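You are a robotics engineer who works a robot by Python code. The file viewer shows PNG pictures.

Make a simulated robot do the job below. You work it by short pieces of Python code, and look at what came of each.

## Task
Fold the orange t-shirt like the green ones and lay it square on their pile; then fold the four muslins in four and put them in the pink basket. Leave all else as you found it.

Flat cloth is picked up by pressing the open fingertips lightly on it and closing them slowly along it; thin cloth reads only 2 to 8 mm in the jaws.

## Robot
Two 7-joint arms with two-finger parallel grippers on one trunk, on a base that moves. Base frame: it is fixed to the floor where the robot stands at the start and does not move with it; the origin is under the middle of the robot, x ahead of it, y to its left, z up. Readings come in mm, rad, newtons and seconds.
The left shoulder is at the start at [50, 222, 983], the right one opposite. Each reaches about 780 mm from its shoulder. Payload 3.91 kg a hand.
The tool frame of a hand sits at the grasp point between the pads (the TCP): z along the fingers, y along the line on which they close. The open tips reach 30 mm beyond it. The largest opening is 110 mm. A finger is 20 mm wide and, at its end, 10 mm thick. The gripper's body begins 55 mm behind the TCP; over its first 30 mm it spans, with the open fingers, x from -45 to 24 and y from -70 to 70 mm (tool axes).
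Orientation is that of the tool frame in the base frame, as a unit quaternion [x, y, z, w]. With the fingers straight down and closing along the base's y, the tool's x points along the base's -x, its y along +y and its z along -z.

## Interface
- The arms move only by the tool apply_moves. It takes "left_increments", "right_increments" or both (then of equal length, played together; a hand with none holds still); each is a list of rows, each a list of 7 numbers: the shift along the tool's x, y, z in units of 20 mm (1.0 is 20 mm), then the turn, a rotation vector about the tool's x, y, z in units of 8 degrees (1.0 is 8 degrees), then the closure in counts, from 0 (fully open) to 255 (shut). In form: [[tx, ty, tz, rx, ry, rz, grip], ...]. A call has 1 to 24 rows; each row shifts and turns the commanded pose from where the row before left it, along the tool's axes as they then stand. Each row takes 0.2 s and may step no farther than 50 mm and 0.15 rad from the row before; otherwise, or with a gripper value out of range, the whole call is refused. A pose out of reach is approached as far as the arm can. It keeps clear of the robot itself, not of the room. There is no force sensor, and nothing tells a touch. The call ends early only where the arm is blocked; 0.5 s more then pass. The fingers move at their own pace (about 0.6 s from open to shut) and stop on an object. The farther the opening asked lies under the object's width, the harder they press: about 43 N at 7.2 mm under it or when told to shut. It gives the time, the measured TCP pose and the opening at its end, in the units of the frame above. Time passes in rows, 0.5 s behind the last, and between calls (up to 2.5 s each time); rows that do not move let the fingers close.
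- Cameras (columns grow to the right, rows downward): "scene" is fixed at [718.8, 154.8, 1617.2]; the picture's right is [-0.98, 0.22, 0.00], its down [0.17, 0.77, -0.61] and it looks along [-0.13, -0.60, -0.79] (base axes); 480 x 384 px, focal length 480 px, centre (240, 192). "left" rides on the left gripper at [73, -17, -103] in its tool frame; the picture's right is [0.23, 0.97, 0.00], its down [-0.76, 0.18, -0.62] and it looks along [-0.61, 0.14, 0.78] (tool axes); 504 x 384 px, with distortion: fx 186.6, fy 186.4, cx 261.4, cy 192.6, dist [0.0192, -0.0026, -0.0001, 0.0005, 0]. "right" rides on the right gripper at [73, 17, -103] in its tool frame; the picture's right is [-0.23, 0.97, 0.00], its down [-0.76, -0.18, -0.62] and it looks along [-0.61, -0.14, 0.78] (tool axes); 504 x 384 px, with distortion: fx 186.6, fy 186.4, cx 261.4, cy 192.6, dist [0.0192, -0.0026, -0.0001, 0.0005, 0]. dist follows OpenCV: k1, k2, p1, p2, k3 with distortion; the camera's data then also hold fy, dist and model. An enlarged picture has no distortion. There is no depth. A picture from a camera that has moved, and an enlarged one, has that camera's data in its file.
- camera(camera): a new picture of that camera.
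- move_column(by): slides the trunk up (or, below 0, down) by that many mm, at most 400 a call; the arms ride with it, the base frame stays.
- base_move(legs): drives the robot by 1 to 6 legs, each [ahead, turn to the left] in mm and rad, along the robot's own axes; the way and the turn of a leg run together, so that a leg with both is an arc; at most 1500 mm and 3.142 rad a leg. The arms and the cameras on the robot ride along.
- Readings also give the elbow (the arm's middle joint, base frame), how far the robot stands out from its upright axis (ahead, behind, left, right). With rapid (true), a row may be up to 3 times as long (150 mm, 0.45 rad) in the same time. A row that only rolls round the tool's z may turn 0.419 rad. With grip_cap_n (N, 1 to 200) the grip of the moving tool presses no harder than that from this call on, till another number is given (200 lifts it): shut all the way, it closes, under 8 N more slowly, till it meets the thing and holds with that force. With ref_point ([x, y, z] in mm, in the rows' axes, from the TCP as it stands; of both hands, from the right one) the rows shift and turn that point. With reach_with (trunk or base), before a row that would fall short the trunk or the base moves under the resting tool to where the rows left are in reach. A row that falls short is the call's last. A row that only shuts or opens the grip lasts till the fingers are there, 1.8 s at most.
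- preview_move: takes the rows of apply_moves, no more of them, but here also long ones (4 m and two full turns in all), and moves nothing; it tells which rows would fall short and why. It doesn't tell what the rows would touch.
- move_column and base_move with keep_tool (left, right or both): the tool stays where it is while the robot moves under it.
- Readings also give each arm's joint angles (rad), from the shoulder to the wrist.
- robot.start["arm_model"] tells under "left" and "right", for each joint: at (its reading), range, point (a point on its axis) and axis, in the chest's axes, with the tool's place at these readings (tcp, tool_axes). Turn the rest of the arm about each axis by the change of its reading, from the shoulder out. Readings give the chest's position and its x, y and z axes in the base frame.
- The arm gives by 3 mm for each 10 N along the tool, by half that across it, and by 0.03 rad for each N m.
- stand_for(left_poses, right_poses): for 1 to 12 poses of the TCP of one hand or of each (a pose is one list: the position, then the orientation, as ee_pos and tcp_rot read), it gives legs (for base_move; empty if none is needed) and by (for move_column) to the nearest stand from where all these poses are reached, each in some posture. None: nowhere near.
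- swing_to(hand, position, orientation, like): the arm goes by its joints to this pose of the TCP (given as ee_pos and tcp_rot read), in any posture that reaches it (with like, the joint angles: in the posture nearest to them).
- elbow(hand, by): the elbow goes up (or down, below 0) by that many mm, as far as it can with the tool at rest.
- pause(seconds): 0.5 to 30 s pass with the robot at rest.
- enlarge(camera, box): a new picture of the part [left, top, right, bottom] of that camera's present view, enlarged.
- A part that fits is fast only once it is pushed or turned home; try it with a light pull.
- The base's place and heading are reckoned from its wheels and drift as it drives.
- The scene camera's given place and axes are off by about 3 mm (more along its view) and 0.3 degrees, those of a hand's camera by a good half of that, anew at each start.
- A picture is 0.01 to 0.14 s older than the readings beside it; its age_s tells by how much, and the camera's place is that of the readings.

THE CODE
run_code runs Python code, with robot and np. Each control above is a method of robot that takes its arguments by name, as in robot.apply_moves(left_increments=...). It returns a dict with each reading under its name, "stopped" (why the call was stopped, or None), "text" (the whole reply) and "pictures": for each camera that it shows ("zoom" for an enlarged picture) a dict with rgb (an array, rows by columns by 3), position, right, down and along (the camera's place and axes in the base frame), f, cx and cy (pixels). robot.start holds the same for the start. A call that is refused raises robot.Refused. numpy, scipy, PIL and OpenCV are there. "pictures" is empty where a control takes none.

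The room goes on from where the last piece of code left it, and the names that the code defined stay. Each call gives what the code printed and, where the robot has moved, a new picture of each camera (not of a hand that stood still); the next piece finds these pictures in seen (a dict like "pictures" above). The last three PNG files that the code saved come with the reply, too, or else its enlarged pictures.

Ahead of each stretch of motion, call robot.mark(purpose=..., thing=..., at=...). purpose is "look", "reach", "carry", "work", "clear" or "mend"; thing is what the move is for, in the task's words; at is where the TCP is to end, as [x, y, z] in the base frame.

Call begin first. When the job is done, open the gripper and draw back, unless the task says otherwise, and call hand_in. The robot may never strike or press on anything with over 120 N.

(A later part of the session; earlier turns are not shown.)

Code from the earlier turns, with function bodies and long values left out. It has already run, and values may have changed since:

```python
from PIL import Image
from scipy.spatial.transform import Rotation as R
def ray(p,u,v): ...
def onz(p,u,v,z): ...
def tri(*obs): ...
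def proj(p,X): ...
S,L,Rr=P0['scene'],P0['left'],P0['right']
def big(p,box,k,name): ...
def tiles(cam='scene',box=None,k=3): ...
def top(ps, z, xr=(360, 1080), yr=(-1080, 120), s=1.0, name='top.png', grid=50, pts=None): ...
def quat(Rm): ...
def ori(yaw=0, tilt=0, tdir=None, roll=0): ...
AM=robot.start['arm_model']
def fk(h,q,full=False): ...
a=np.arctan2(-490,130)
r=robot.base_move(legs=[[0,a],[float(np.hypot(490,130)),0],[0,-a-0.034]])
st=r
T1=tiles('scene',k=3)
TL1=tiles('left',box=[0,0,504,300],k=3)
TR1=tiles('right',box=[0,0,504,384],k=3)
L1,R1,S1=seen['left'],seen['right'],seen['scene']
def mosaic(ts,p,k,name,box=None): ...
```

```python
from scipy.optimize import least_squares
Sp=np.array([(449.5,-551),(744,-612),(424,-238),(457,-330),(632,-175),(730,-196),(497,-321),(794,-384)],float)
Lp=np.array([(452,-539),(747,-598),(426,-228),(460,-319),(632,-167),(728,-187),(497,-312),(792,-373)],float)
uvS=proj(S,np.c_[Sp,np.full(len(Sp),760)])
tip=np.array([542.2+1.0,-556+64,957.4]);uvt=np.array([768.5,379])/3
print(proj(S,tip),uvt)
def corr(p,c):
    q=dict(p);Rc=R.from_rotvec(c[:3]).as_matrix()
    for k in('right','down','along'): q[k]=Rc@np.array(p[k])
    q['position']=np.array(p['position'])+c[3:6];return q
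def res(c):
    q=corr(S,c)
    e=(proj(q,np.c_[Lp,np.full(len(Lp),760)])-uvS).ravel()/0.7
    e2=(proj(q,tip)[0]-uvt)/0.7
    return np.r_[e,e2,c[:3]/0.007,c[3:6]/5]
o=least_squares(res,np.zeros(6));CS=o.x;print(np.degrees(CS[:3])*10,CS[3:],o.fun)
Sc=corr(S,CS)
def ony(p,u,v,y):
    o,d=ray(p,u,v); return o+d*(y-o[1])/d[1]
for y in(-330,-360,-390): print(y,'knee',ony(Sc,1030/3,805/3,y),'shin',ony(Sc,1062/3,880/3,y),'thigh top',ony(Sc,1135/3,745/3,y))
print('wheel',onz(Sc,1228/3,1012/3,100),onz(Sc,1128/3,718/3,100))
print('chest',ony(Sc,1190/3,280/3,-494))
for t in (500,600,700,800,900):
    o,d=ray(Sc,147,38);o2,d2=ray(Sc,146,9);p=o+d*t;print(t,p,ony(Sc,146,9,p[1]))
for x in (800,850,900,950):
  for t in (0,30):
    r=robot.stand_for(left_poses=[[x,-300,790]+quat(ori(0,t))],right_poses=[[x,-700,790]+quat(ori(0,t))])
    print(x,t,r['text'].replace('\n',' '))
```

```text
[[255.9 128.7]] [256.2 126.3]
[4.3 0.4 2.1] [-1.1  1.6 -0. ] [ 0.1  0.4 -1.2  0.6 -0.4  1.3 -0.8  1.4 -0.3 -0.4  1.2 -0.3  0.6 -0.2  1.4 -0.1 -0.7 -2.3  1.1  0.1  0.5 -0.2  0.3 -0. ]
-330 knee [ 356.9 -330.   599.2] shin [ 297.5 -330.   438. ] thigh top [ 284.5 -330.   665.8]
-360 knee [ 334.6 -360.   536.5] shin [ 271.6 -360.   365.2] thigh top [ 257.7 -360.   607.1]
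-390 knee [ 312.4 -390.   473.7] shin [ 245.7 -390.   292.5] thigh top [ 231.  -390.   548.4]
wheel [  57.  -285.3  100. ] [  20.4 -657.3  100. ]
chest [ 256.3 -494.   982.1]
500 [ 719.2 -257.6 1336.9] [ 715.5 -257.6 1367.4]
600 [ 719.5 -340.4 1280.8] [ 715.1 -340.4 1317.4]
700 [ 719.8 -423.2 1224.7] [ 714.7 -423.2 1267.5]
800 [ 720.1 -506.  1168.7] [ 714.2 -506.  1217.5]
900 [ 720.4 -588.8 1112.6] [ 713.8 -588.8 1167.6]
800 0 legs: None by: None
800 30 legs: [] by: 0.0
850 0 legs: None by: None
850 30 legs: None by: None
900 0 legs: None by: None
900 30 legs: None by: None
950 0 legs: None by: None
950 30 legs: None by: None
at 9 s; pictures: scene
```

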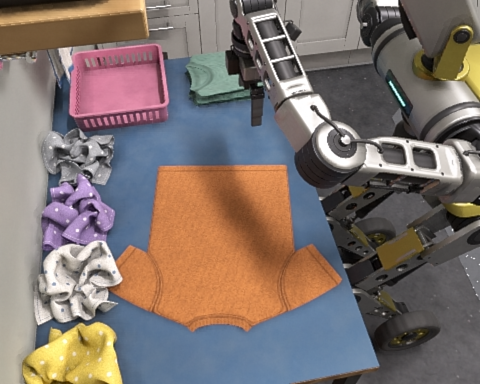

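```python
from scipy.spatial.transform import Slerp
from scipy.interpolate import CubicSpline, PchipInterpolator
TZ=760.0
CMD={}
def sync(r,hands=('left','right'),grip=False):
    for h in hands:
        g=CMD[h][2] if h in CMD else 110.
        CMD[h]=(np.array(r[h+'_ee_pos'],float),R.from_quat(r[h+'_tcp_rot']).as_matrix(),g)
sync(st)
def cnt(w): return float(np.clip(255*(1-w/110.),0,255))
def torows(start,path):
    p,Rm,g=start;rows=[]
    for q,Rq,w in path:
        t=Rm.T@(np.array(q)-p)/20;rv=np.degrees(R.from_matrix(Rm.T@Rq).as_rotvec())/8
        rows.append([float(x) for x in t]+[float(x) for x in rv]+[cnt(w)]);p,Rm=np.array(q,float),Rq
    return rows
def show(r):
    for h in('left','right'):
        Rm=R.from_quat(r[h+'_tcp_rot']).as_matrix()
        print(h,np.array(r[h+'_ee_pos']),'err',np.array(r[h+'_ee_pos'])-CMD[h][0],'ang %.1f'%np.degrees(R.from_matrix(Rm.T@CMD[h][1]).magnitude()),'w',r[h+'_grip_width'],'q',np.round(r[h+'_joint angles'],2).tolist(),'elb',r[h+'_elbow'])
    print('t',r['t'],'chest',r['chest position'],'stopped',r['stopped'])
def pad(Lp,Rp):
    if Lp is not None and Rp is not None:
        n=max(len(Lp),len(Rp))
        Lp=list(Lp)+[Lp[-1]]*(n-len(Lp));Rp=list(Rp)+[Rp[-1]]*(n-len(Rp))
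    return Lp,Rp
def play(Lp=None,Rp=None,quiet=False,**kw):
    global st
    Lp,Rp=pad(Lp,Rp);n=len(Lp if Lp is not None else Rp)
    nch=int(np.ceil(n/24));ed=np.linspace(0,n,nch+1).round().astype(int)
    for i,j in zip(ed[:-1],ed[1:]):
        a={}
        if Lp is not None:a['left_increments']=torows(CMD['left'],Lp[i:j])
        if Rp is not None:a['right_increments']=torows(CMD['right'],Rp[i:j])
        r=robot.apply_moves(**a,**kw);st=r
        if Lp is not None:CMD['left']=(np.array(Lp[j-1][0],float),Lp[j-1][1],Lp[j-1][2])
        if Rp is not None:CMD['right']=(np.array(Rp[j-1][0],float),Rp[j-1][1],Rp[j-1][2])
        if r['stopped']:
            print('STOPPED',r['text']);show(r);sync(r);raise RuntimeError('stopped')
    if not quiet: show(r)
    return r
def prev(Lp=None,Rp=None,start=None):
    Lp,Rp=pad(Lp,Rp);a={}
    n=len(Lp if Lp is not None else Rp)
    idx=np.unique(np.linspace(0,n-1,min(n,24)).round().astype(int))
    if Lp is not None:a['left_increments']=torows(CMD['left'],[Lp[i] for i in idx])
    if Rp is not None:a['right_increments']=torows(CMD['right'],[Rp[i] for i in idx])
    r=robot.preview_move(**a);return r['text']
def spline(start,ways,v=40,w=0.125,n=None,ease=True):
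    # smooth path through (pos,R,width) waypoints; v mm per row and w rad per row at most
    W=[start]+list(ways)
    Pp=np.array([x[0] for x in W],float);Rs=R.from_matrix(np.array([x[1] for x in W]));G=np.array([x[2] for x in W],float)
    d=[max(np.linalg.norm(Pp[i+1]-Pp[i])/v,(Rs[i].inv()*Rs[i+1]).magnitude()/w,0.2) for i in range(len(W)-1)]
    s=np.r_[0,np.cumsum(d)];f=PchipInterpolator(s,Pp,axis=0);sl=Slerp(s,Rs)
    N=n or max(1,int(np.ceil(s[-1]))+(1 if ease else 0))
    while True:
        if ease and N>=3:
            ww=np.ones(N);ww[0]=ww[-1]=0.5
        else: ww=np.ones(N)
        ss=np.minimum(np.cumsum(ww)/ww.sum()*s[-1],s[-1])
        out=[(f(x),sl(x).as_matrix(),float(np.interp(x,s,G))) for x in ss]
        rows=np.array(torows(start,out))
        if np.linalg.norm(rows[:,:3],axis=1).max()*20<49 and np.radians(np.linalg.norm(rows[:,3:6],axis=1).max()*8)<0.147: return out
        N+=1
def both(wl,wr,sl=None,sr=None,**k):
    sl=sl or CMD['left'];sr=sr or CMD['right']
    n=max(len(spline(sl,wl,**k)),len(spline(sr,wr,**k)));k.pop('n',None)
    return spline(sl,wl,n=n,**k),spline(sr,wr,n=n,**k)
def tipp(tip,Rm,w): return (np.array(tip,float)-30*Rm[:,2],Rm,w)
O=np.array([599.5,-568.5]);U=np.array([0.2014,0.9795]);V=np.array([0.9795,-0.2014]);HV=-11.6
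def uv(u,v,z): return np.r_[O+u*U+v*V,z]
YL,YR=HV-90,HV+90
for tl in (20,30,40):
    wl=[tipp(uv(293,-213,830),ori(YL),34),tipp(uv(293,-213,760),ori(YL),34),tipp(uv(293,-100,850),ori(YL,tl/2,HV+180),0),tipp(uv(293,20,775),ori(YL,tl,HV+180),0),tipp(uv(293,60,810),ori(YL,tl,HV+180),0)]
    wr=[tipp(uv(16,-127,830),ori(YR),34),tipp(uv(16,-127,760),ori(YR),34),tipp(uv(16,-100,790),ori(YR,tl/2,HV+180),0),tipp(uv(16,-60,775),ori(YR,tl,HV+180),0),tipp(uv(16,-20,810),ori(YR,tl,HV+180),0)]
    print(tl,prev(wl,wr))
```

```text
20 left hand would fall short: row 1, 2, 3, 4, 5 (row 1: joint 6, 7 at its end (1 is at the shoulder); short by 96.0 mm and 0.489 rad; no clear posture reaches the last pose from here; it does with the base 100.0 mm ahead and 0.0 to the left; it does with the tool turned by [0.262, -0.436, -0.122] rad about the base axes; with reach_with the robot looks for a place from which the rows are in reach)
right hand would fall short: row 1, 2, 3, 4, 5 (row 1: joint 1, 2 at its end (1 is at the shoulder); short by 58.0 mm and 0.192 rad; another posture of the arm reaches the last pose; with reach_with the robot looks for a place from which the rows are in reach)
30 left hand would fall short: row 1, 2, 3, 4, 5 (row 1: joint 6, 7 at its end (1 is at the shoulder); short by 96.0 mm and 0.489 rad; no clear posture reaches the last pose from here; it does with the base 100.0 mm ahead and 0.0 to the left; it does with the tool turned by [-0.105, -0.506, 0.0] rad about the base axes; with reach_with the robot looks for a place from which the rows are in reach)
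right hand would fall short: row 1, 2, 3, 4, 5 (row 1: joint 1, 2 at its end (1 is at the shoulder); short by 58.0 mm and 0.192 rad; another posture of the arm reaches the last pose; with reach_with the robot looks for a place from which the rows are in reach)
40 left hand would fall short: row 1, 2, 3, 4, 5 (row 1: joint 6, 7 at its end (1 is at the shoulder); short by 96.0 mm and 0.489 rad; no clear posture reaches the last pose from here; it does with the base 200.0 mm ahead and 0.0 to the left; with reach_with the robot looks for a place from which the rows are in reach)
right hand would fall short: row 1, 2, 3, 4, 5 (row 1: joint 1, 2 at its end (1 is at the shoulder); short by 58.0 mm and 0.192 rad; another posture of the arm reaches the last pose; with reach_with the robot looks for a place from which the rows are in reach)
at 9 s; pictures: scene
```

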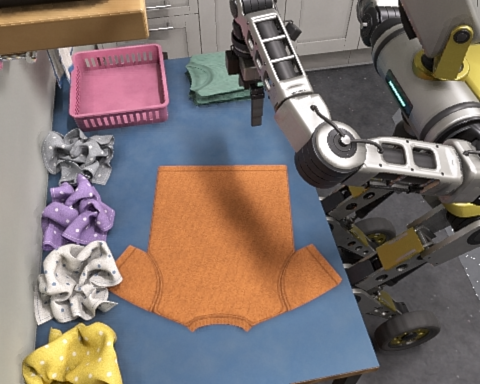

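```python
def rot(a,t):
    K=np.array([[0,-a[2],a[1]],[a[2],0,-a[0]],[-a[1],a[0],0]]);return np.eye(3)+np.sin(t)*K+(1-np.cos(t))*K@K
MM={h:(np.array(AM[h]['point']),np.array([np.array(a)/np.linalg.norm(a) for a in AM[h]['axis']]),np.array(AM[h]['at']),np.array(AM[h]['tcp']),np.array(AM[h]['tool_axes']).T,np.array(AM[h]['range'])) for h in AM}
def fk(h,q):
    Pn,Ax,at,tcp,ta,_=MM[h];Rm=np.eye(3);t=np.zeros(3);pts=[];axs=[]
    for i in range(7):
        pts.append(Rm@Pn[i]+t);axs.append(Rm@Ax[i]);Ri=rot(Ax[i],q[i]-at[i]);t=t+Rm@(Pn[i]-Ri@Pn[i]);Rm=Rm@Ri
    return Rm@tcp+t,Rm@ta,np.array(pts),np.array(axs)
def chest(r=None):
    r=r or st;return np.array(r['chest position'],float),np.array(r['chest axes']).T
def mkchest(x,y,z,hd): return np.array([x,y,z],float),R.from_euler('z',hd,degrees=True).as_matrix()
QB=np.array([1.5,0.6,-1.2,1.2,-1.3,1.6,0.])
def ik(h,pos,Rm,q0=None,ch=None,it=60):
    c,Cx=ch or chest();p=Cx.T@(np.array(pos)-c);Rt=Cx.T@Rm;lim=MM[h][5];q=np.array(QB if q0 is None else q0,float)
    mid=lim.mean(1);half=(lim[:,1]-lim[:,0])/2
    for k in range(it):
        P,Ro,pts,axs=fk(h,q);e=np.r_[(p-P)/200,R.from_matrix(Rt@Ro.T).as_rotvec()]
        J=np.r_[np.cross(axs,P-pts).T/200,axs.T];Jp=J.T@np.linalg.inv(J@J.T+2e-3*np.eye(6))
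        g=-((q-mid)/half)**7*0.5/half
        dq=Jp@e+(np.eye(7)-np.linalg.pinv(J)@J)@g*(0.3 if k<it-15 else 0)
        m=np.abs(dq).max();dq*=min(1,0.3/max(m,1e-9));q=np.clip(q+dq,lim[:,0]+0.01,lim[:,1]-0.01)
    P,Ro,pts,axs=fk(h,q)
    return q,np.linalg.norm(p-P),np.degrees(R.from_matrix(Rt@Ro.T).magnitude()),c+Cx@pts[3]
def chk(h,ways,q0=None,ch=None):
    q=q0
    for w in ways:
        q,e,a,el=ik(h,w[0],w[1],q,ch);print(' ',h[0],np.round(w[0]),'e%.0f a%.0f'%(e,a),np.round(q,2).tolist(),np.round(el))
    return q
YL,YR=HV+90,HV-90
def near(tl):
    wl=[tipp(uv(293,-213,760),ori(YL),34),tipp(uv(293,-100,850),ori(YL,tl/2,HV+180),0),tipp(uv(293,20,775),ori(YL,tl,HV+180),0),tipp(uv(293,50,810),ori(YL,tl,HV+180),0)]
    wr=[tipp(uv(16,-127,760),ori(YR),34),tipp(uv(16,-60,775),ori(YR,tl,HV+180),0),tipp(uv(16,-20,810),ori(YR,tl,HV+180),0)]
    return wl,wr
for ch in (mkchest(143,-494,983,-1),mkchest(220,-494,983,-1),mkchest(143,-494,1100,-1),mkchest(220,-494,1100,-1)):
    print(ch[0]);wl,wr=near(35);chk('left',wl,ch=ch);chk('right',wr,ch=ch)
```

```text
[ 143. -494.  983.]
  l [ 450. -239.  790.] e0 a0 [1.38, 1.3, -1.38, 2.38, -1.6, 1.61, -0.68] [299.   7. 968.]
  l [ 569. -263.  879.] e0 a0 [1.94, 0.78, -1.85, 1.61, -1.13, 1.8, -0.95] [ 412.  -81. 1060.]
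  l [ 695. -289.  800.] e14 a4 [1.62, 0.13, -2.0, 0.41, -1.14, 2.0, -1.52] [ 495. -256.  989.]
  l [ 724. -295.  835.] e28 a10 [1.69, 0.12, -2.01, 0.41, -1.1, 1.96, -1.51] [ 493. -260. 1011.]
  r [ 478. -527.  790.] e0 a0 [1.63, 0.38, -1.64, 2.02, -1.54, 1.51, 0.24] [ 470. -815.  998.]
  r [ 561. -544.  800.] e0 a0 [1.62, 0.27, -1.76, 1.22, -0.91, 1.7, -0.45] [ 480. -782.  995.]
  r [ 600. -552.  835.] e0 a0 [1.74, 0.16, -1.89, 0.97, -0.77, 1.79, -0.61] [ 482. -752. 1025.]
[ 220. -494.  983.]
  l [ 450. -239.  790.] e46 a9 [1.27, 1.5, -1.29, 2.5, -1.59, 1.58, -0.6] [318.  22. 977.]
  l [ 569. -263.  879.] e0 a0 [1.92, 0.96, -1.73, 1.96, -1.12, 1.82, -0.74] [ 454.  -43. 1043.]
  l [ 695. -289.  800.] e0 a0 [1.76, 0.39, -2.09, 1.02, -0.97, 1.87, -1.22] [ 554. -180. 1026.]
  l [ 724. -295.  835.] e0 a0 [1.79, 0.25, -2.17, 0.76, -0.9, 1.98, -1.35] [ 563. -221. 1035.]
  r [ 478. -527.  790.] e0 a0 [1.64, 0.35, -1.64, 2.26, -1.55, 1.49, 0.52] [ 550. -806. 1002.]
  r [ 561. -544.  800.] e0 a0 [1.59, 0.42, -1.69, 1.63, -0.96, 1.58, -0.2] [ 544. -825.  987.]
  r [ 600. -552.  835.] e0 a0 [1.73, 0.37, -1.78, 1.46, -0.82, 1.64, -0.34] [ 546. -811. 1025.]
[ 143. -494. 1100.]
  l [ 450. -239.  790.] e0 a0 [1.06, 1.24, -1.5, 2.28, -1.97, 1.37, -0.69] [ 303.    1. 1045.]
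  l [ 569. -263.  879.] e0 a0 [1.56, 0.81, -1.69, 1.63, -1.4, 1.69, -0.93] [ 420.  -75. 1096.]
  l [ 695. -289.  800.] e32 a3 [1.39, 0.12, -1.77, 0.34, -1.39, 1.88, -1.53] [ 489. -262. 1042.]
  l [ 724. -295.  835.] e50 a5 [1.46, 0.11, -1.74, 0.34, -1.4, 1.93, -1.52] [ 493. -265. 1063.]
  r [ 478. -527.  790.] e0 a0 [1.32, 0.37, -1.73, 1.93, -1.88, 1.43, 0.21] [ 463. -811. 1028.]
  r [ 561. -544.  800.] e0 a0 [1.35, 0.22, -1.71, 1.08, -1.14, 1.62, -0.55] [ 475. -767. 1033.]
  r [ 600. -552.  835.] e0 a0 [1.46, 0.13, -1.8, 0.87, -1.02, 1.7, -0.68] [ 484. -743. 1062.]
[ 220. -494. 1100.]
  l [ 450. -239.  790.] e8 a1 [0.93, 1.39, -1.53, 2.5, -2.13, 1.33, -0.56] [ 337.   16. 1058.]
  l [ 569. -263.  879.] e0 a0 [1.49, 0.98, -1.61, 1.98, -1.43, 1.7, -0.74] [ 459.  -40. 1085.]
  l [ 695. -289.  800.] e0 a0 [1.44, 0.35, -1.91, 0.86, -1.23, 1.79, -1.27] [ 558. -194. 1056.]
  l [ 724. -295.  835.] e0 a0 [1.5, 0.22, -1.99, 0.62, -1.14, 1.87, -1.39] [ 568. -231. 1071.]
  r [ 478. -527.  790.] e0 a0 [1.3, 0.35, -1.8, 2.17, -1.96, 1.46, 0.48] [ 539. -807. 1020.]
  r [ 561. -544.  800.] e0 a0 [1.32, 0.38, -1.71, 1.52, -1.2, 1.49, -0.3] [ 539. -814. 1027.]
  r [ 600. -552.  835.] e0 a0 [1.44, 0.35, -1.75, 1.39, -1.08, 1.56, -0.4] [ 548. -805. 1060.]
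at 9 s; pictures: none, as the robot has not moved
```

```python
gl=uv(291,-215,0);gr=uv(16,-128,0)
preL=tipp(np.r_[gl[:2],825],ori(YL),34);preR=tipp(np.r_[gr[:2],825],ori(YR),34)
qR,e,a,el=ik('right',preR[0],preR[1]);print(np.round(qR,2).tolist(),e,a,el)
q0=np.array(st['right_joint angles']);c,Cx=chest()
for s in np.linspace(0,1,9):
    q=q0+(qR-q0)*s;P,Ro,pts,_=fk('right',q);Rw=Cx@Ro
    print('%.2f'%s,c+Cx@P,np.round(Rw[:,2],2).tolist(),'camdir',np.round(Rw@np.array([-0.61,-0.14,0.78]),2).tolist(),c+Cx@pts[3])
pl=spline(CMD['left'],[(np.array([500,-360,950.]),ori(50),60),preL])
print(len(pl),prev(pl))
```

```text
[1.8, 0.39, -1.59, 2.0, -1.35, 1.55, 0.22] 2.27845031657011e-13 4.65235553741408e-14 [ 463.7 -815.3 1047.2]
0.00 [ 470.4 -947.   934.4] [0.0, 0.0, -1.0] camdir [0.61, -0.15, -0.78] [ 187.8 -995.5 1091. ]
0.12 [ 557.4 -985.6  912.1] [0.47, -0.11, -0.88] camdir [0.9, -0.2, -0.38] [  186.3 -1011.4  1033.7]
0.25 [ 643.  -970.9  934. ] [0.84, -0.1, -0.54] camdir [0.99, -0.07, 0.11] [  208.  -1015.2   980.8]
0.38 [ 699.4 -885.5  992.1] [0.99, 0.12, -0.09] camdir [0.81, 0.27, 0.53] [  249.  -1006.8   941.1]
0.50 [ 691.9 -742.2 1054.2] [0.81, 0.52, 0.27] camdir [0.31, 0.65, 0.69] [ 302.4 -986.6  921.3]
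0.62 [ 611.7 -588.9 1071. ] [0.32, 0.9, 0.3] camdir [-0.33, 0.83, 0.44] [ 359.1 -955.7  924.4]
0.75 [ 504.6 -488.6 1012.9] [-0.21, 0.97, -0.1] camdir [-0.77, 0.62, -0.14] [ 409.9 -915.5  949.8]
0.88 [ 447.7 -475.9  912.4] [-0.36, 0.62, -0.7] camdir [-0.72, 0.06, -0.69] [ 446.6 -868.1  993. ]
1.00 [ 477.4 -527.1  855. ] [-0.0, 0.0, -1.0] camdir [-0.26, -0.57, -0.78] [ 463.7 -815.3 1047.2]
13 every row is in reach
at 9 s; pictures: scene
```

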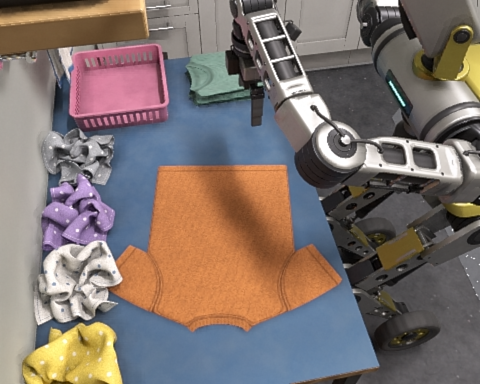

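```python
robot.mark(purpose='reach',thing='orange t-shirt, near sleeve',at=preL[0].tolist())
play(pl)
qm=q0+(qR-q0)*0.42;qm[3]=2.12;qm[6]=0.25
P,Ro,pts,_=fk('right',qm);c,Cx=chest();Pm,Rmid=c+Cx@P,Cx@Ro
print(Pm,np.round(Rmid[:,2],2).tolist(),np.round(Rmid@np.array([-0.61,-0.14,0.78]),2).tolist())
robot.mark(purpose='reach',thing='orange t-shirt, near hem corner',at=preR[0].tolist())
st=robot.swing_to(hand='right',position=Pm.tolist(),orientation=quat(Rmid),like=qm.tolist());sync(st,['right']);show(st)
```

```text
left [ 447.  -240.2  855.2] err [-0.5 -0.   0.2] ang 0.2 w 34.0 q [1.9, 1.29, -1.66, 2.36, -1.35, 1.66, -0.68] elb [298.0, 6.0, 1014.0]
right [ 470.7 -947.1  934.4] err [0.2 0.1 0. ] ang 0.1 w 110.0 q [0.16, 1.93, 0.03, 1.83, 1.97, -1.66, 0.25] elb [188.0, -996.0, 1091.0]
t 12.5 chest [142.9, -494.4, 983.2] stopped None
[ 656.6 -746.6 1029.1] [0.89, 0.45, 0.09] [0.53, 0.56, 0.64]
left [ 447.  -240.5  854.9] err [-0.5 -0.3 -0.1] ang 0.1 w 34.0 q [1.9, 1.29, -1.66, 2.36, -1.35, 1.66, -0.68] elb [299.0, 5.0, 1014.0]
right [ 656.6 -746.2 1029.3] err [0. 0. 0.] ang 0.0 w 110.0 q [-0.59, 1.89, 0.57, 2.12, -0.66, -0.35, 1.79] elb [256.0, -998.0, 1059.0]
t 16.5 chest [142.9, -494.4, 982.5] stopped None
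at 16 s; pictures: scene, right, left
```

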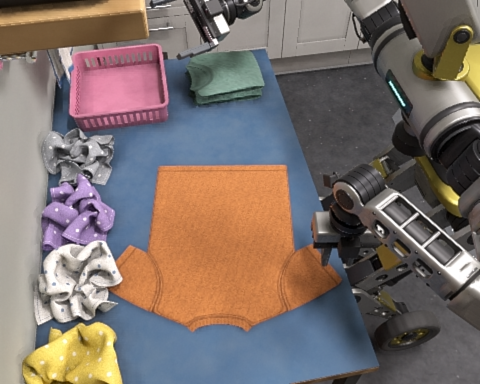

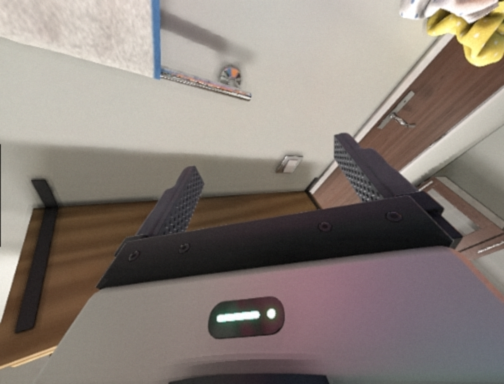

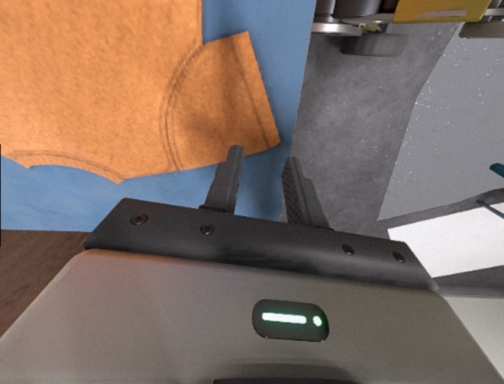

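```python
R2=seen['right'];L2=seen['left']
def onwall(p,u,v,off=0):
    o,d=ray(p,u,v);n=np.array([1,-0.03,0]);c0=np.array([1003-off,-500,0]);return o+d*((c0-o)@n)/(d@n)
for q in((35,208),(150,201),(230,197),(308,192)): print(q,onwall(R2,*q))
print('rail end',onwall(R2,250,97,45),'towel',onwall(R2,160,78,45),'bracket',onwall(R2,40,180))
zs=onwall(R2,230,197)[2]
print('front',onz(R2,0,367,zs),onz(R2,55,348,zs),'scene corner',onz(Sc,147,38,zs))
TL2=tiles('left',box=[0,0,400,240],k=3)
_=top(TL2,TZ,xr=(380,700),yr=(-420,-100),s=3,name='b.png',pts=[gl])
z=robot.enlarge(camera='left',box=[215,100,305,180])
_=Image.fromarray(z['pictures']['zoom']['rgb']).save('c.png')
```

```text
(35, 208) [  987.8 -1007.4  1463.8]
(150, 201) [ 994.5 -783.3 1464.9]
(230, 197) [1002.4 -519.1 1471.5]
(308, 192) [1015.8  -74.4 1473.4]
rail end [ 954.6 -614.2 1081.3] towel [ 949.6 -779.7 1092. ] bracket [ 988.6 -979.1 1372.3]
front [ 690.9 -991.4 1471.5] [ 691.2 -934.5 1471.5] scene corner [ 718.5  -58.7 1471.5]
at 16 s; pictures: b.png, c.png
```

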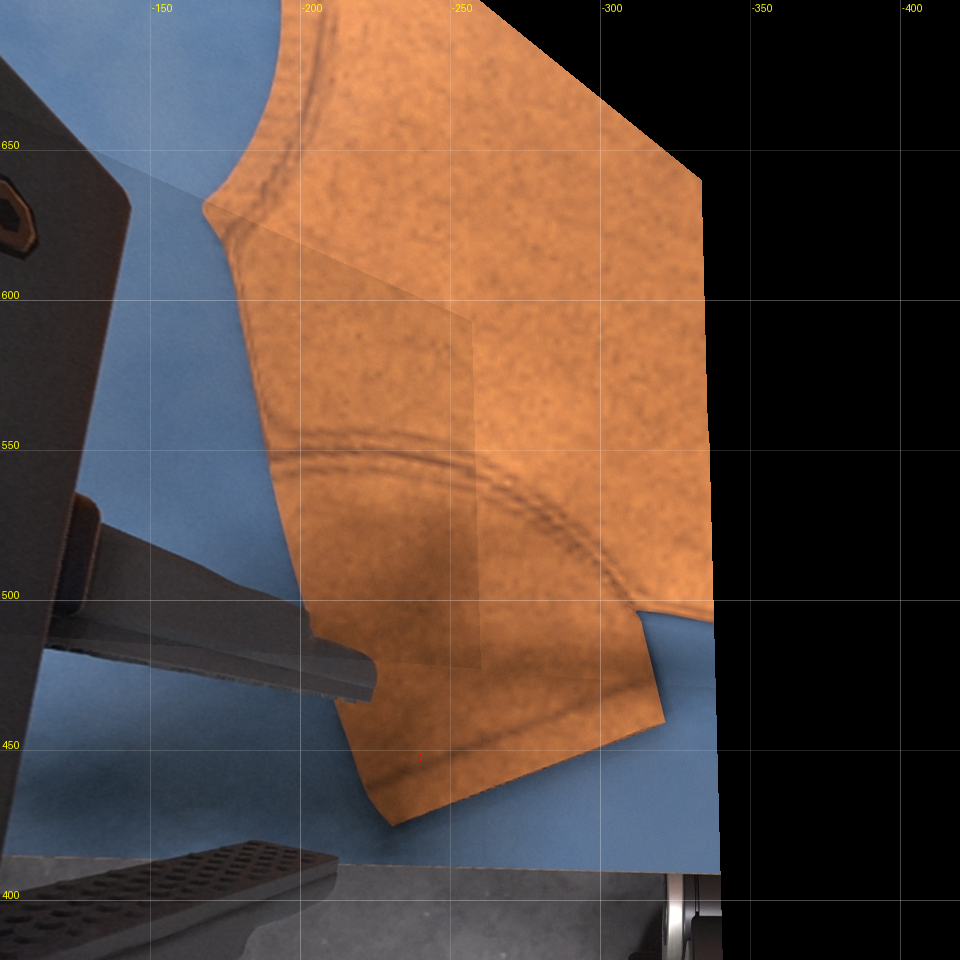

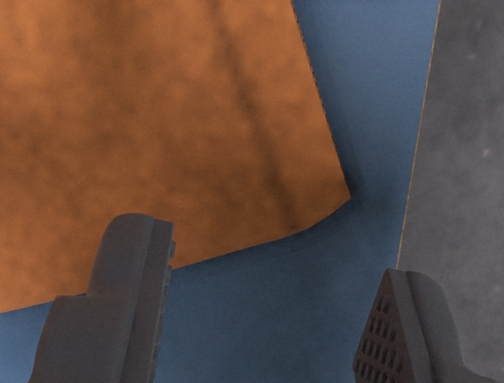

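```python
preR=tipp(np.r_[gr[:2],840],ori(YR),110)
qR,e,a,el=ik('right',preR[0],preR[1]);print(np.round(qR,2).tolist())
st=robot.swing_to(hand='right',position=preR[0].tolist(),orientation=quat(preR[1]),like=qR.tolist());CMD['right']=preR;show(st)
```

```text
[1.84, 0.39, -1.58, 1.98, -1.3, 1.56, 0.21]
left [ 446.7 -240.4  855. ] err [-0.8 -0.2  0. ] ang 0.1 w 34.0 q [1.93, 1.28, -1.7, 2.36, -1.35, 1.65, -0.68] elb [298.0, 5.0, 1018.0]
right [ 477.4 -526.9  869.7] err [ 0.1  0.1 -0.3] ang 0.2 w 110.0 q [1.82, 0.39, -1.56, 1.99, -1.32, 1.57, 0.22] elb [462.0, -816.0, 1053.0]
t 21.4 chest [142.9, -494.3, 983.7] stopped None
at 21 s; pictures: scene, right
```

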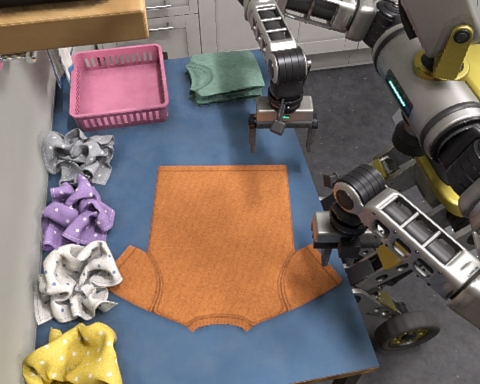

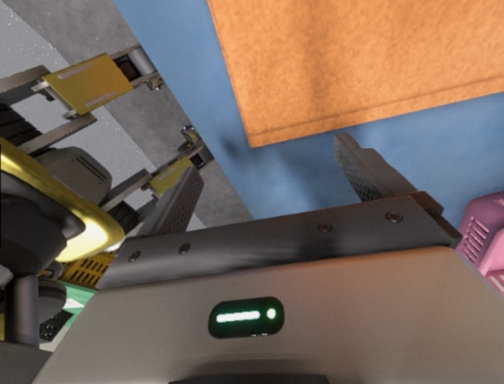

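```python
R3=seen['right']
TR3=tiles('right',box=[60,0,504,240],k=3)
_=top(TR3,TZ,xr=(380,700),yr=(-650,-330),s=3,name='b.png',pts=[gr])
print('corner',onz(R3,250,147,TZ),tri((R3,250,147),(L1,289.5,34)))
z=robot.enlarge(camera='right',box=[90,20,260,190]);Image.fromarray(z['pictures']['zoom']['rgb']).save('c.png')
for y in(-350,-380): print('left knee',ony(R3,160,68,y))
for y in(-610,-640): print('right knee',ony(R3,212,153,y))
print(onz(R3,160,68,450),onz(R3,212,153,450))
```

```text
corner [ 455.1 -542.8  760. ] (array([ 455. , -538.8,  768.1]), [2.3, 2.3])
left knee [  62.7 -350.   -27.7]
left knee [ 184.9 -380.   246.7]
right knee [ 295.  -610.   518.8]
right knee [ 252.4 -640.   428.1]
[ 275.5 -402.2  450. ] [ 262.7 -632.7  450. ]
at 21 s; pictures: b.png, c.png
```

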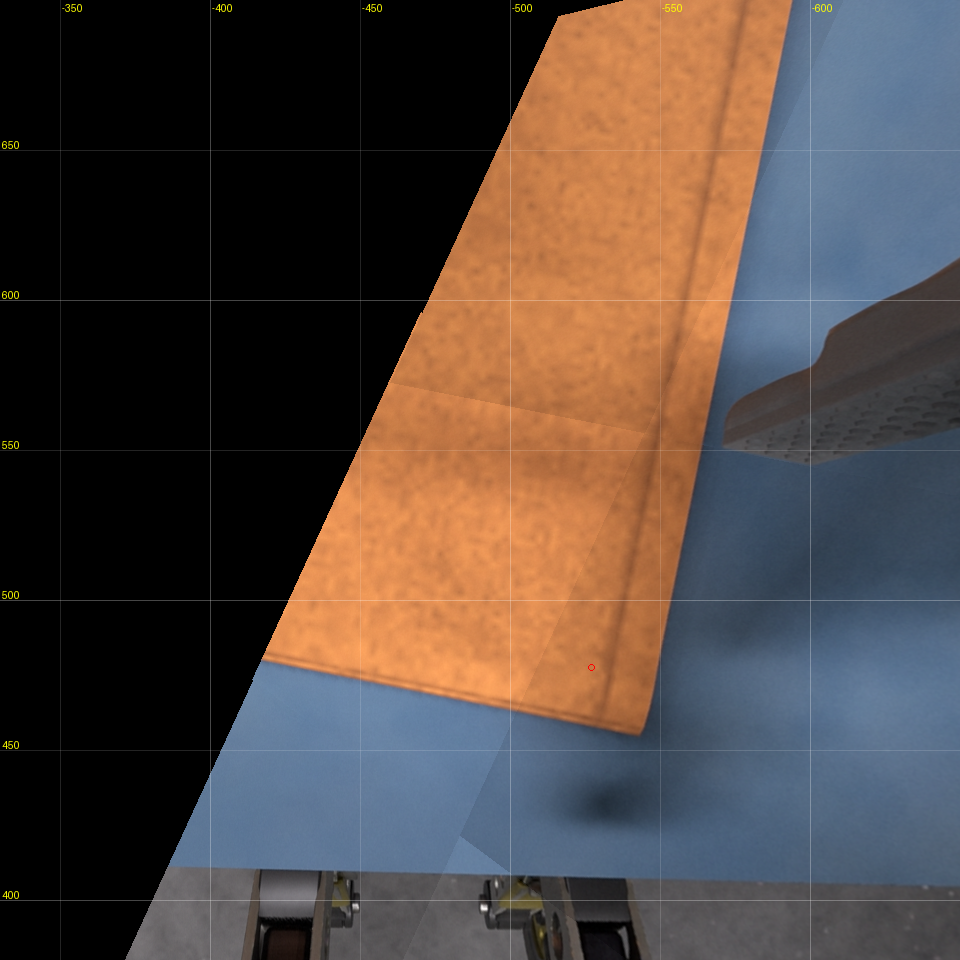

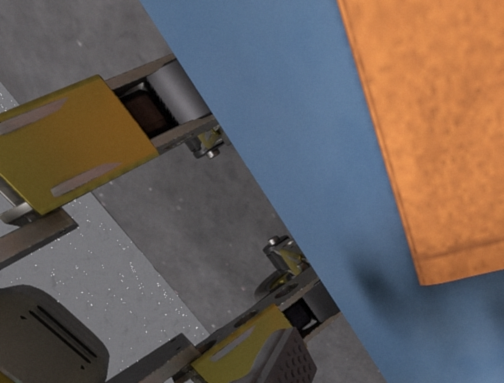

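```python
gl=np.array([452,-241.]);gr=np.array([481,-532.])
robot.mark(purpose='reach',thing='orange t-shirt, near sleeve and hem corner',at=[452,-241,790])
def at(g,z,Rm,w): return tipp([g[0],g[1],z],Rm,w)
pl=[at(gl,z,ori(YL),34) for z in (820,808,794,781,772,766,762,760)]
pr=[at(gr,z,ori(YR),w) for z,w in zip((833,818,800,784,773,766,762,760),(70,45,34,34,34,34,34,34))]
r=play(pl,pr)
```

```text
left [ 451.2 -241.3  792.5] err [-0.8 -0.3  2.5] ang 0.3 w 34.0 q [1.77, 1.28, -1.79, 2.38, -1.56, 1.51, -0.68] elb [302.0, 5.0, 1000.0]
right [ 480.6 -532.   792.4] err [-0.4  0.   2.4] ang 0.3 w 34.1 q [1.68, 0.4, -1.68, 2.02, -1.52, 1.46, 0.23] elb [468.0, -819.0, 1012.0]
t 23.1 chest [142.4, -494.5, 983.9] stopped None
at 23 s; pictures: scene, right, left
```

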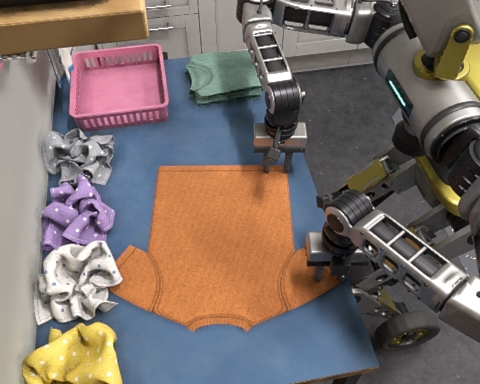

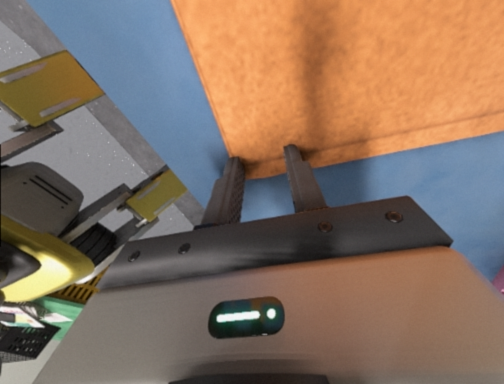

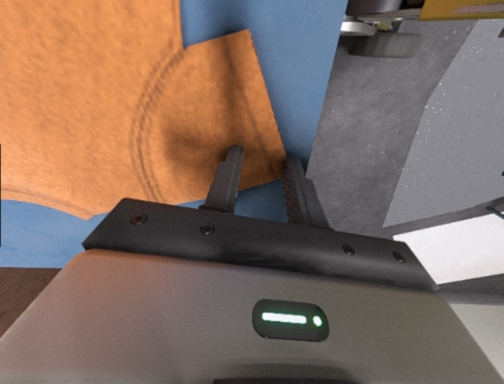

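```python
robot.mark(purpose='work',thing='orange t-shirt, pinch the near side',at=[452,-241,791])
ws=(29,24,19,14,9,4,0,0)
r=play([at(gl,760.5,ori(YL),w) for w in ws],[at(gr,760.5,ori(YR),w) for w in ws])
def zoomhands(hs=('left','right'),box=None):
    ims=[]
    for h in hs:
        b=box or ([190,100,340,214] if h=='left' else [185,100,335,214])
        ims.append(robot.enlarge(camera=h,box=b)['pictures']['zoom']['rgb'])
    Image.fromarray(np.concatenate(ims,1)).save('hands.png')
zoomhands()
```

```text
left [ 451.6 -241.5  792.6] err [-0.4 -0.5  2.1] ang 0.2 w 1.6 q [1.76, 1.29, -1.78, 2.37, -1.56, 1.51, -0.68] elb [302.0, 6.0, 999.0]
right [ 480.9 -531.5  792.5] err [-0.1  0.5  2. ] ang 0.2 w 2.0 q [1.68, 0.4, -1.68, 2.02, -1.51, 1.47, 0.22] elb [469.0, -818.0, 1011.0]
t 26.3 chest [142.6, -494.6, 983.7] stopped None
at 26 s; pictures: scene, right, left, hands.png
```

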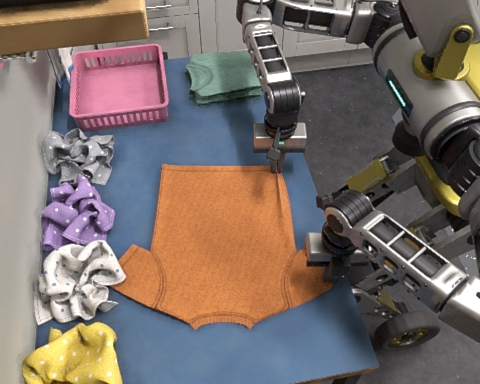

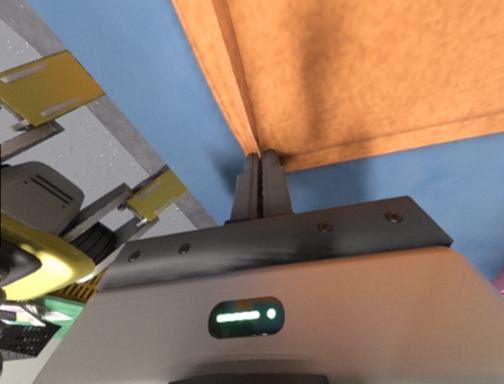

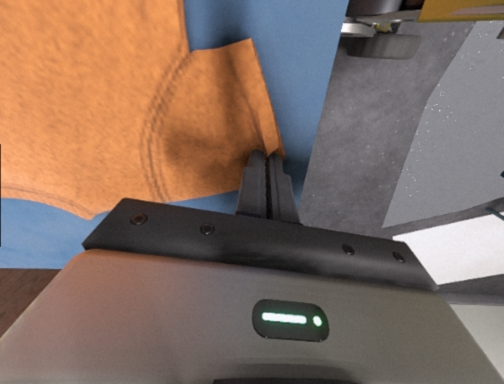

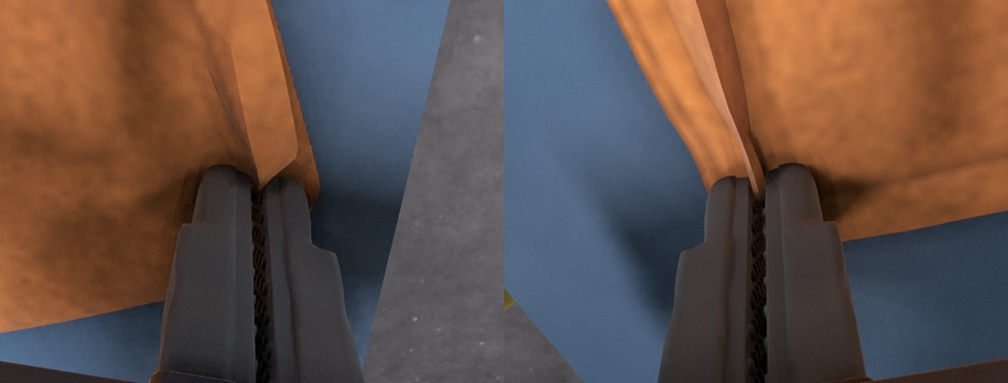

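```python
def stiles(box=None,k=3): return [corr(t,CS) for t in tiles('scene',box=box,k=k)]
def stop_(z=762,xr=(380,1030),yr=(-1020,-40),s=1.4,name='top.png',pts=None,box=None,k=3,grid=50):
    return top(stiles(box,k),z,xr=xr,yr=yr,s=s,name=name,pts=pts,grid=grid)
_=stop_(xr=(380,920),yr=(-680,-100),s=2,pts=[uv(0,150.5,0),uv(400,49,0),uv(400,-49,0),uv(230.6,152,0),uv(216,187,0)])
```

```text
at 26 s; pictures: top.png
```

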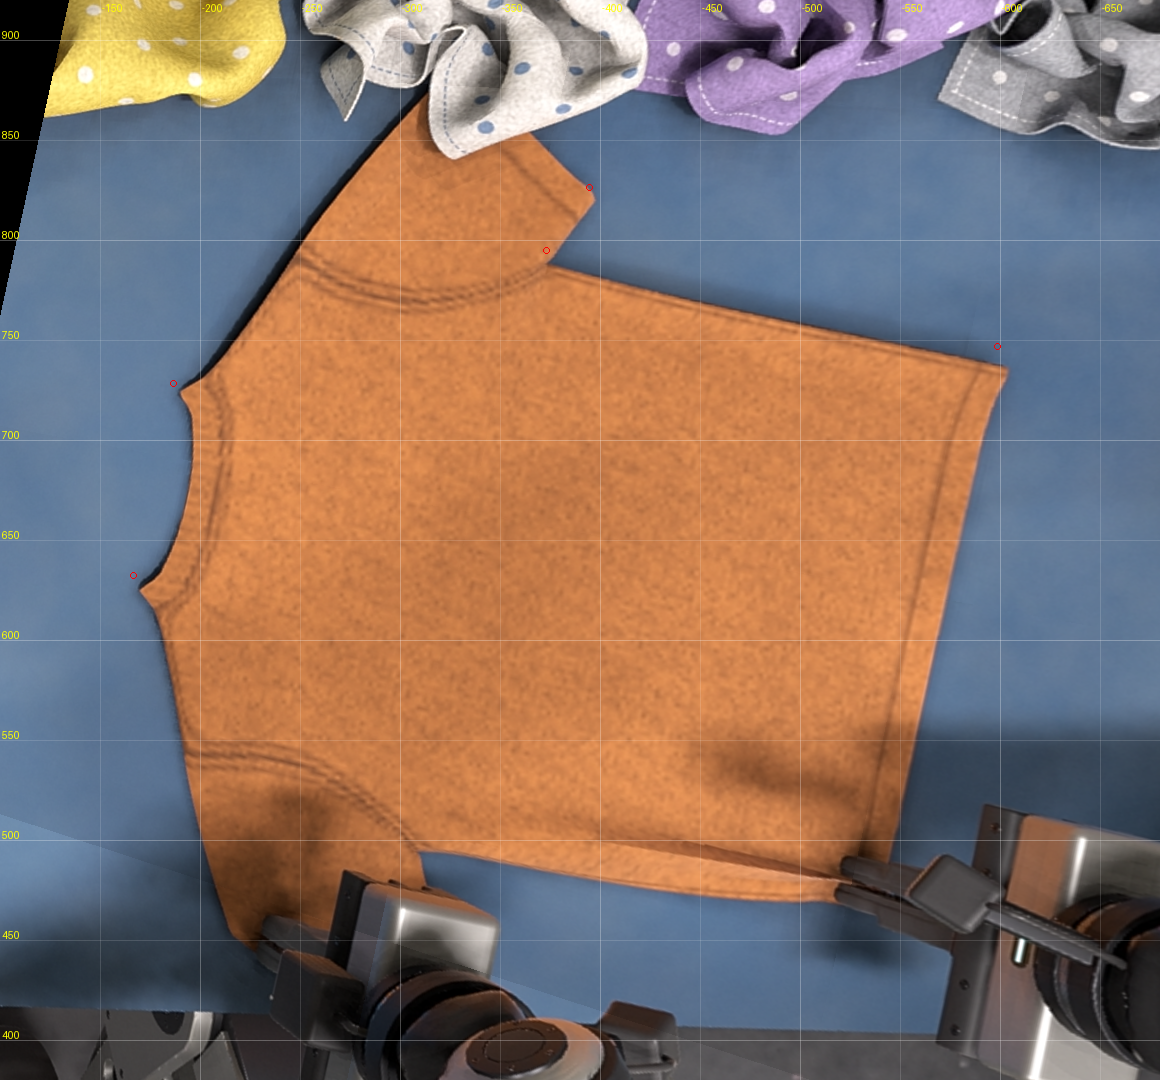

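```python
def tipof(h): return CMD[h][0]+30*CMD[h][1][:,2]
def arc(h,end,H,yaw,tilt,tdir,n=12,w=0,t0=0,td0=None,yaw1=None):
    s=tipof(h);end=np.array(end,float);out=[]
    Ra=CMD[h][1];Rb=ori(yaw if yaw1 is None else yaw1,tilt,tdir);sl=Slerp([0,1],R.from_matrix([Ra,Rb]))
    ww=np.ones(n);ww[0]=ww[-1]=0.5;ss=np.cumsum(ww)/ww.sum()
    for x in ss:
        th=np.pi*x;f=(1-np.cos(th))/2*0.7+0.3*x
        p=s+(end-s)*f;p[2]+=H*np.sin(th)
        out.append(tipp(p,sl(min(x,1)).as_matrix(),w))
    return out
def touv(p): d=np.array(p[:2])-O;return d@U,d@V
ul,vl=touv(tipof('left'));ur,vr=touv(tipof('right'));print(ul,vl,ur,vr)
pl=arc('left',uv(ul,22,776),85,YL,20,HV+180,n=13);pr=arc('right',uv(ur,-65,775),22,YR,35,HV+180,n=13)
t=prev(pl,pr);print(t)
if 'short' not in t:
    robot.mark(purpose='work',thing='orange t-shirt, fold the near side in',at=pl[-1][0].tolist())
    play(pl,pr)
    _=stop_(xr=(380,920),yr=(-680,-100),s=2,pts=[uv(u,-92,0) for u in range(0,380,40)])
    zoomhands(box=[130,40,400,246])
```

```text
291.07975 -210.43474999999998 11.885850000000001 -123.42185
every row is in reach
left [ 688.8 -290.1  803.5] err [-0.9 -0.2 -0.7] ang 0.1 w 1.6 q [1.65, 0.34, -1.78, 0.78, -1.3, 1.83, -1.32] elb [484.0, -198.0, 1001.0]
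right [ 555.7 -547.2  799.7] err [0.6 0.  0.1] ang 0.3 w 2.0 q [1.52, 0.3, -1.57, 1.26, -1.05, 1.78, -0.38] elb [478.0, -791.0, 966.0]
t 29.4 chest [142.9, -494.4, 982.6] stopped None
at 30 s; pictures: scene, right, left, top.png, hands.png
```

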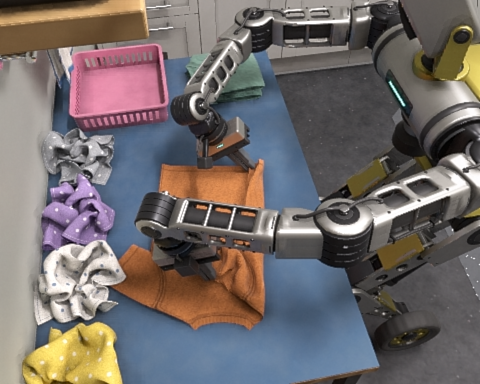

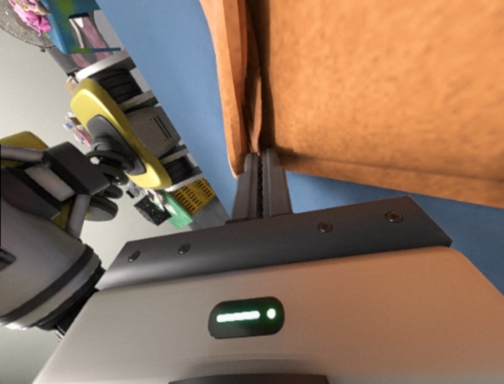

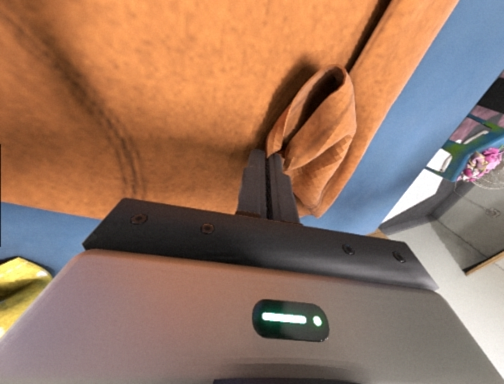

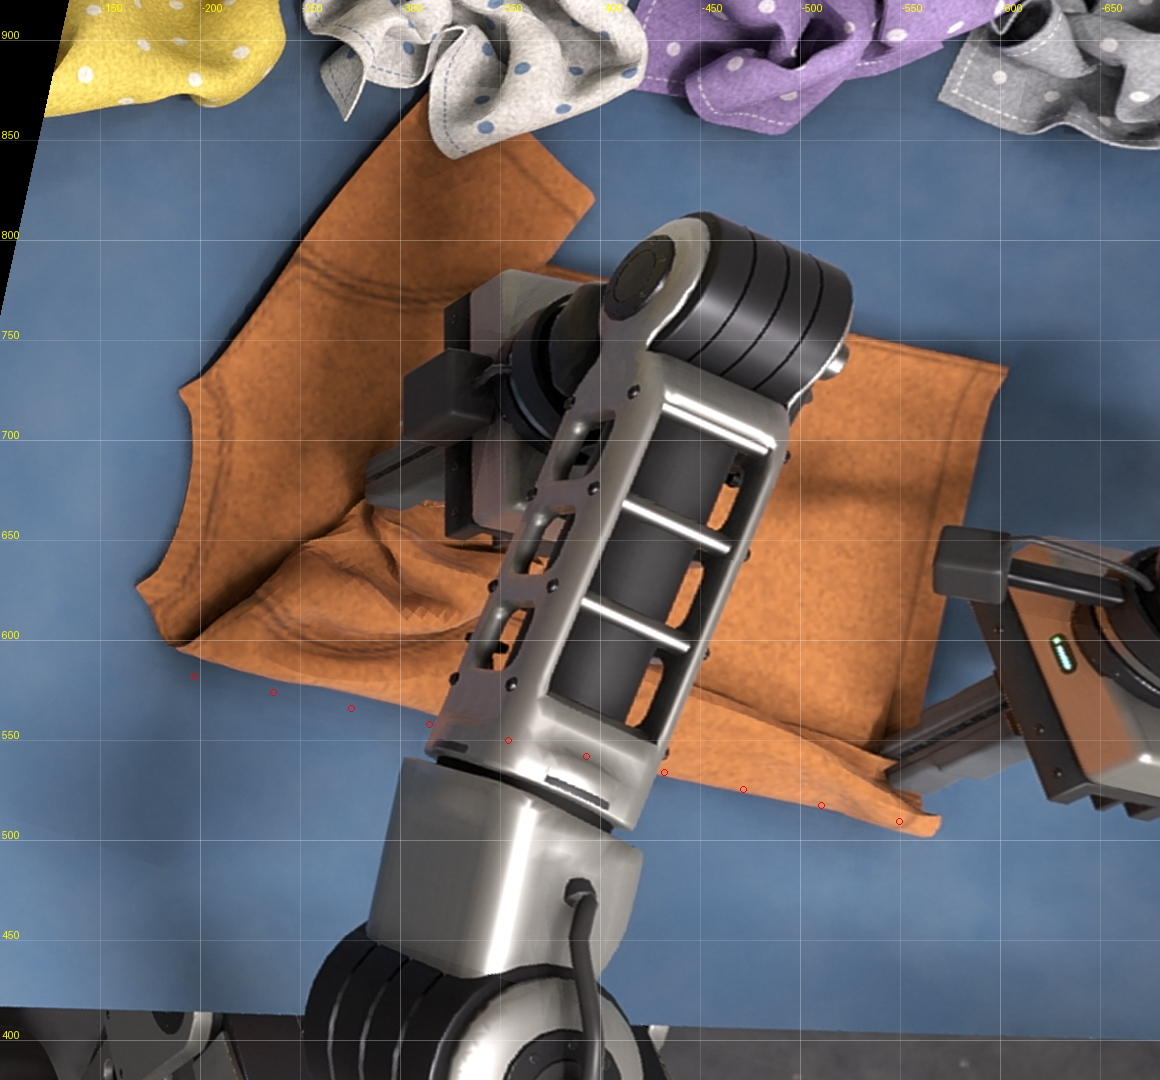

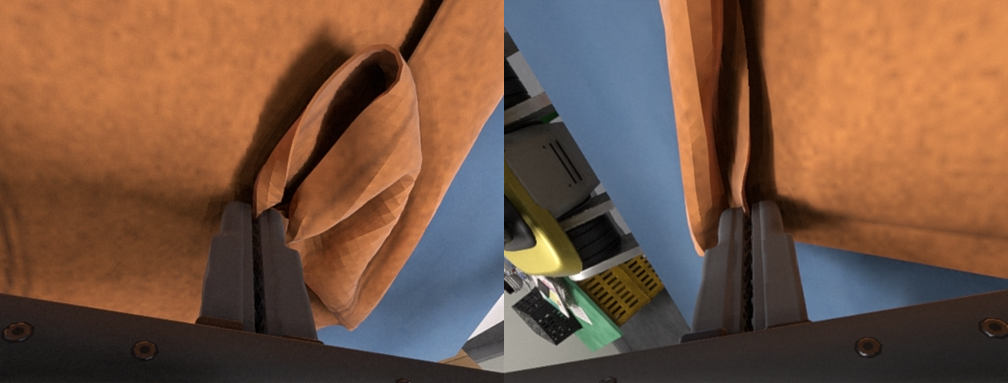

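```python
V3=np.r_[V,0];U3=np.r_[U,0];Z3=np.array([0,0,1.])
tl,tr=tipof('left'),tipof('right');Rl,Rr_=CMD['left'][1],CMD['right'][1]
pl=[tipp(tl+V3*3,Rl,8),tipp(tl+V3*7+Z3*3,Rl,16),tipp(tl+V3*12+Z3*8,Rl,22),tipp(tl+V3*18+Z3*18,Rl,22)]
pr=[tipp(tr+V3*3+Z3*1,Rr_,8),tipp(tr+V3*8+Z3*4,Rr_,16),tipp(tr+V3*14+Z3*9,Rr_,22),tipp(tr+V3*24+Z3*18,Rr_,22)]
a,b=both([tipp(tl+V3*25+Z3*60,ori(YL,10,HV+180),34),tipp(tl+V3*45+Z3*100,ori(YL),34)],[tipp(tr+V3*55+Z3*55,ori(YR,20,HV+180),34),tipp(uv(14,50,860),ori(YR),34)],pl[-1],pr[-1])
pl+=a;pr+=b
t=prev(pl,pr);print(t)
if 'short' not in t:
    robot.mark(purpose='clear',thing='orange t-shirt, near side',at=pl[-1][0].tolist())
    play(pl,pr)
    _=stop_(xr=(380,920),yr=(-680,-100),s=2,pts=[uv(u,-92,0) for u in range(0,380,40)])
```

```text
every row is in reach
left [ 722.9 -296.7  905.5] err [-0.8  0.2 -0.5] ang 0.2 w 33.7 q [1.84, 0.44, -1.7, 0.95, -1.36, 1.7, -1.24] elb [467.0, -169.0, 1055.0]
right [ 651.4 -564.8  890.8] err [0.1 0.1 0.8] ang 0.2 w 34.0 q [1.8, 0.29, -1.61, 1.26, -1.37, 1.67, -0.41] elb [472.0, -788.0, 1049.0]
t 32.5 chest [142.8, -494.4, 983.7] stopped None
at 32 s; pictures: scene, right, left, top.png
```

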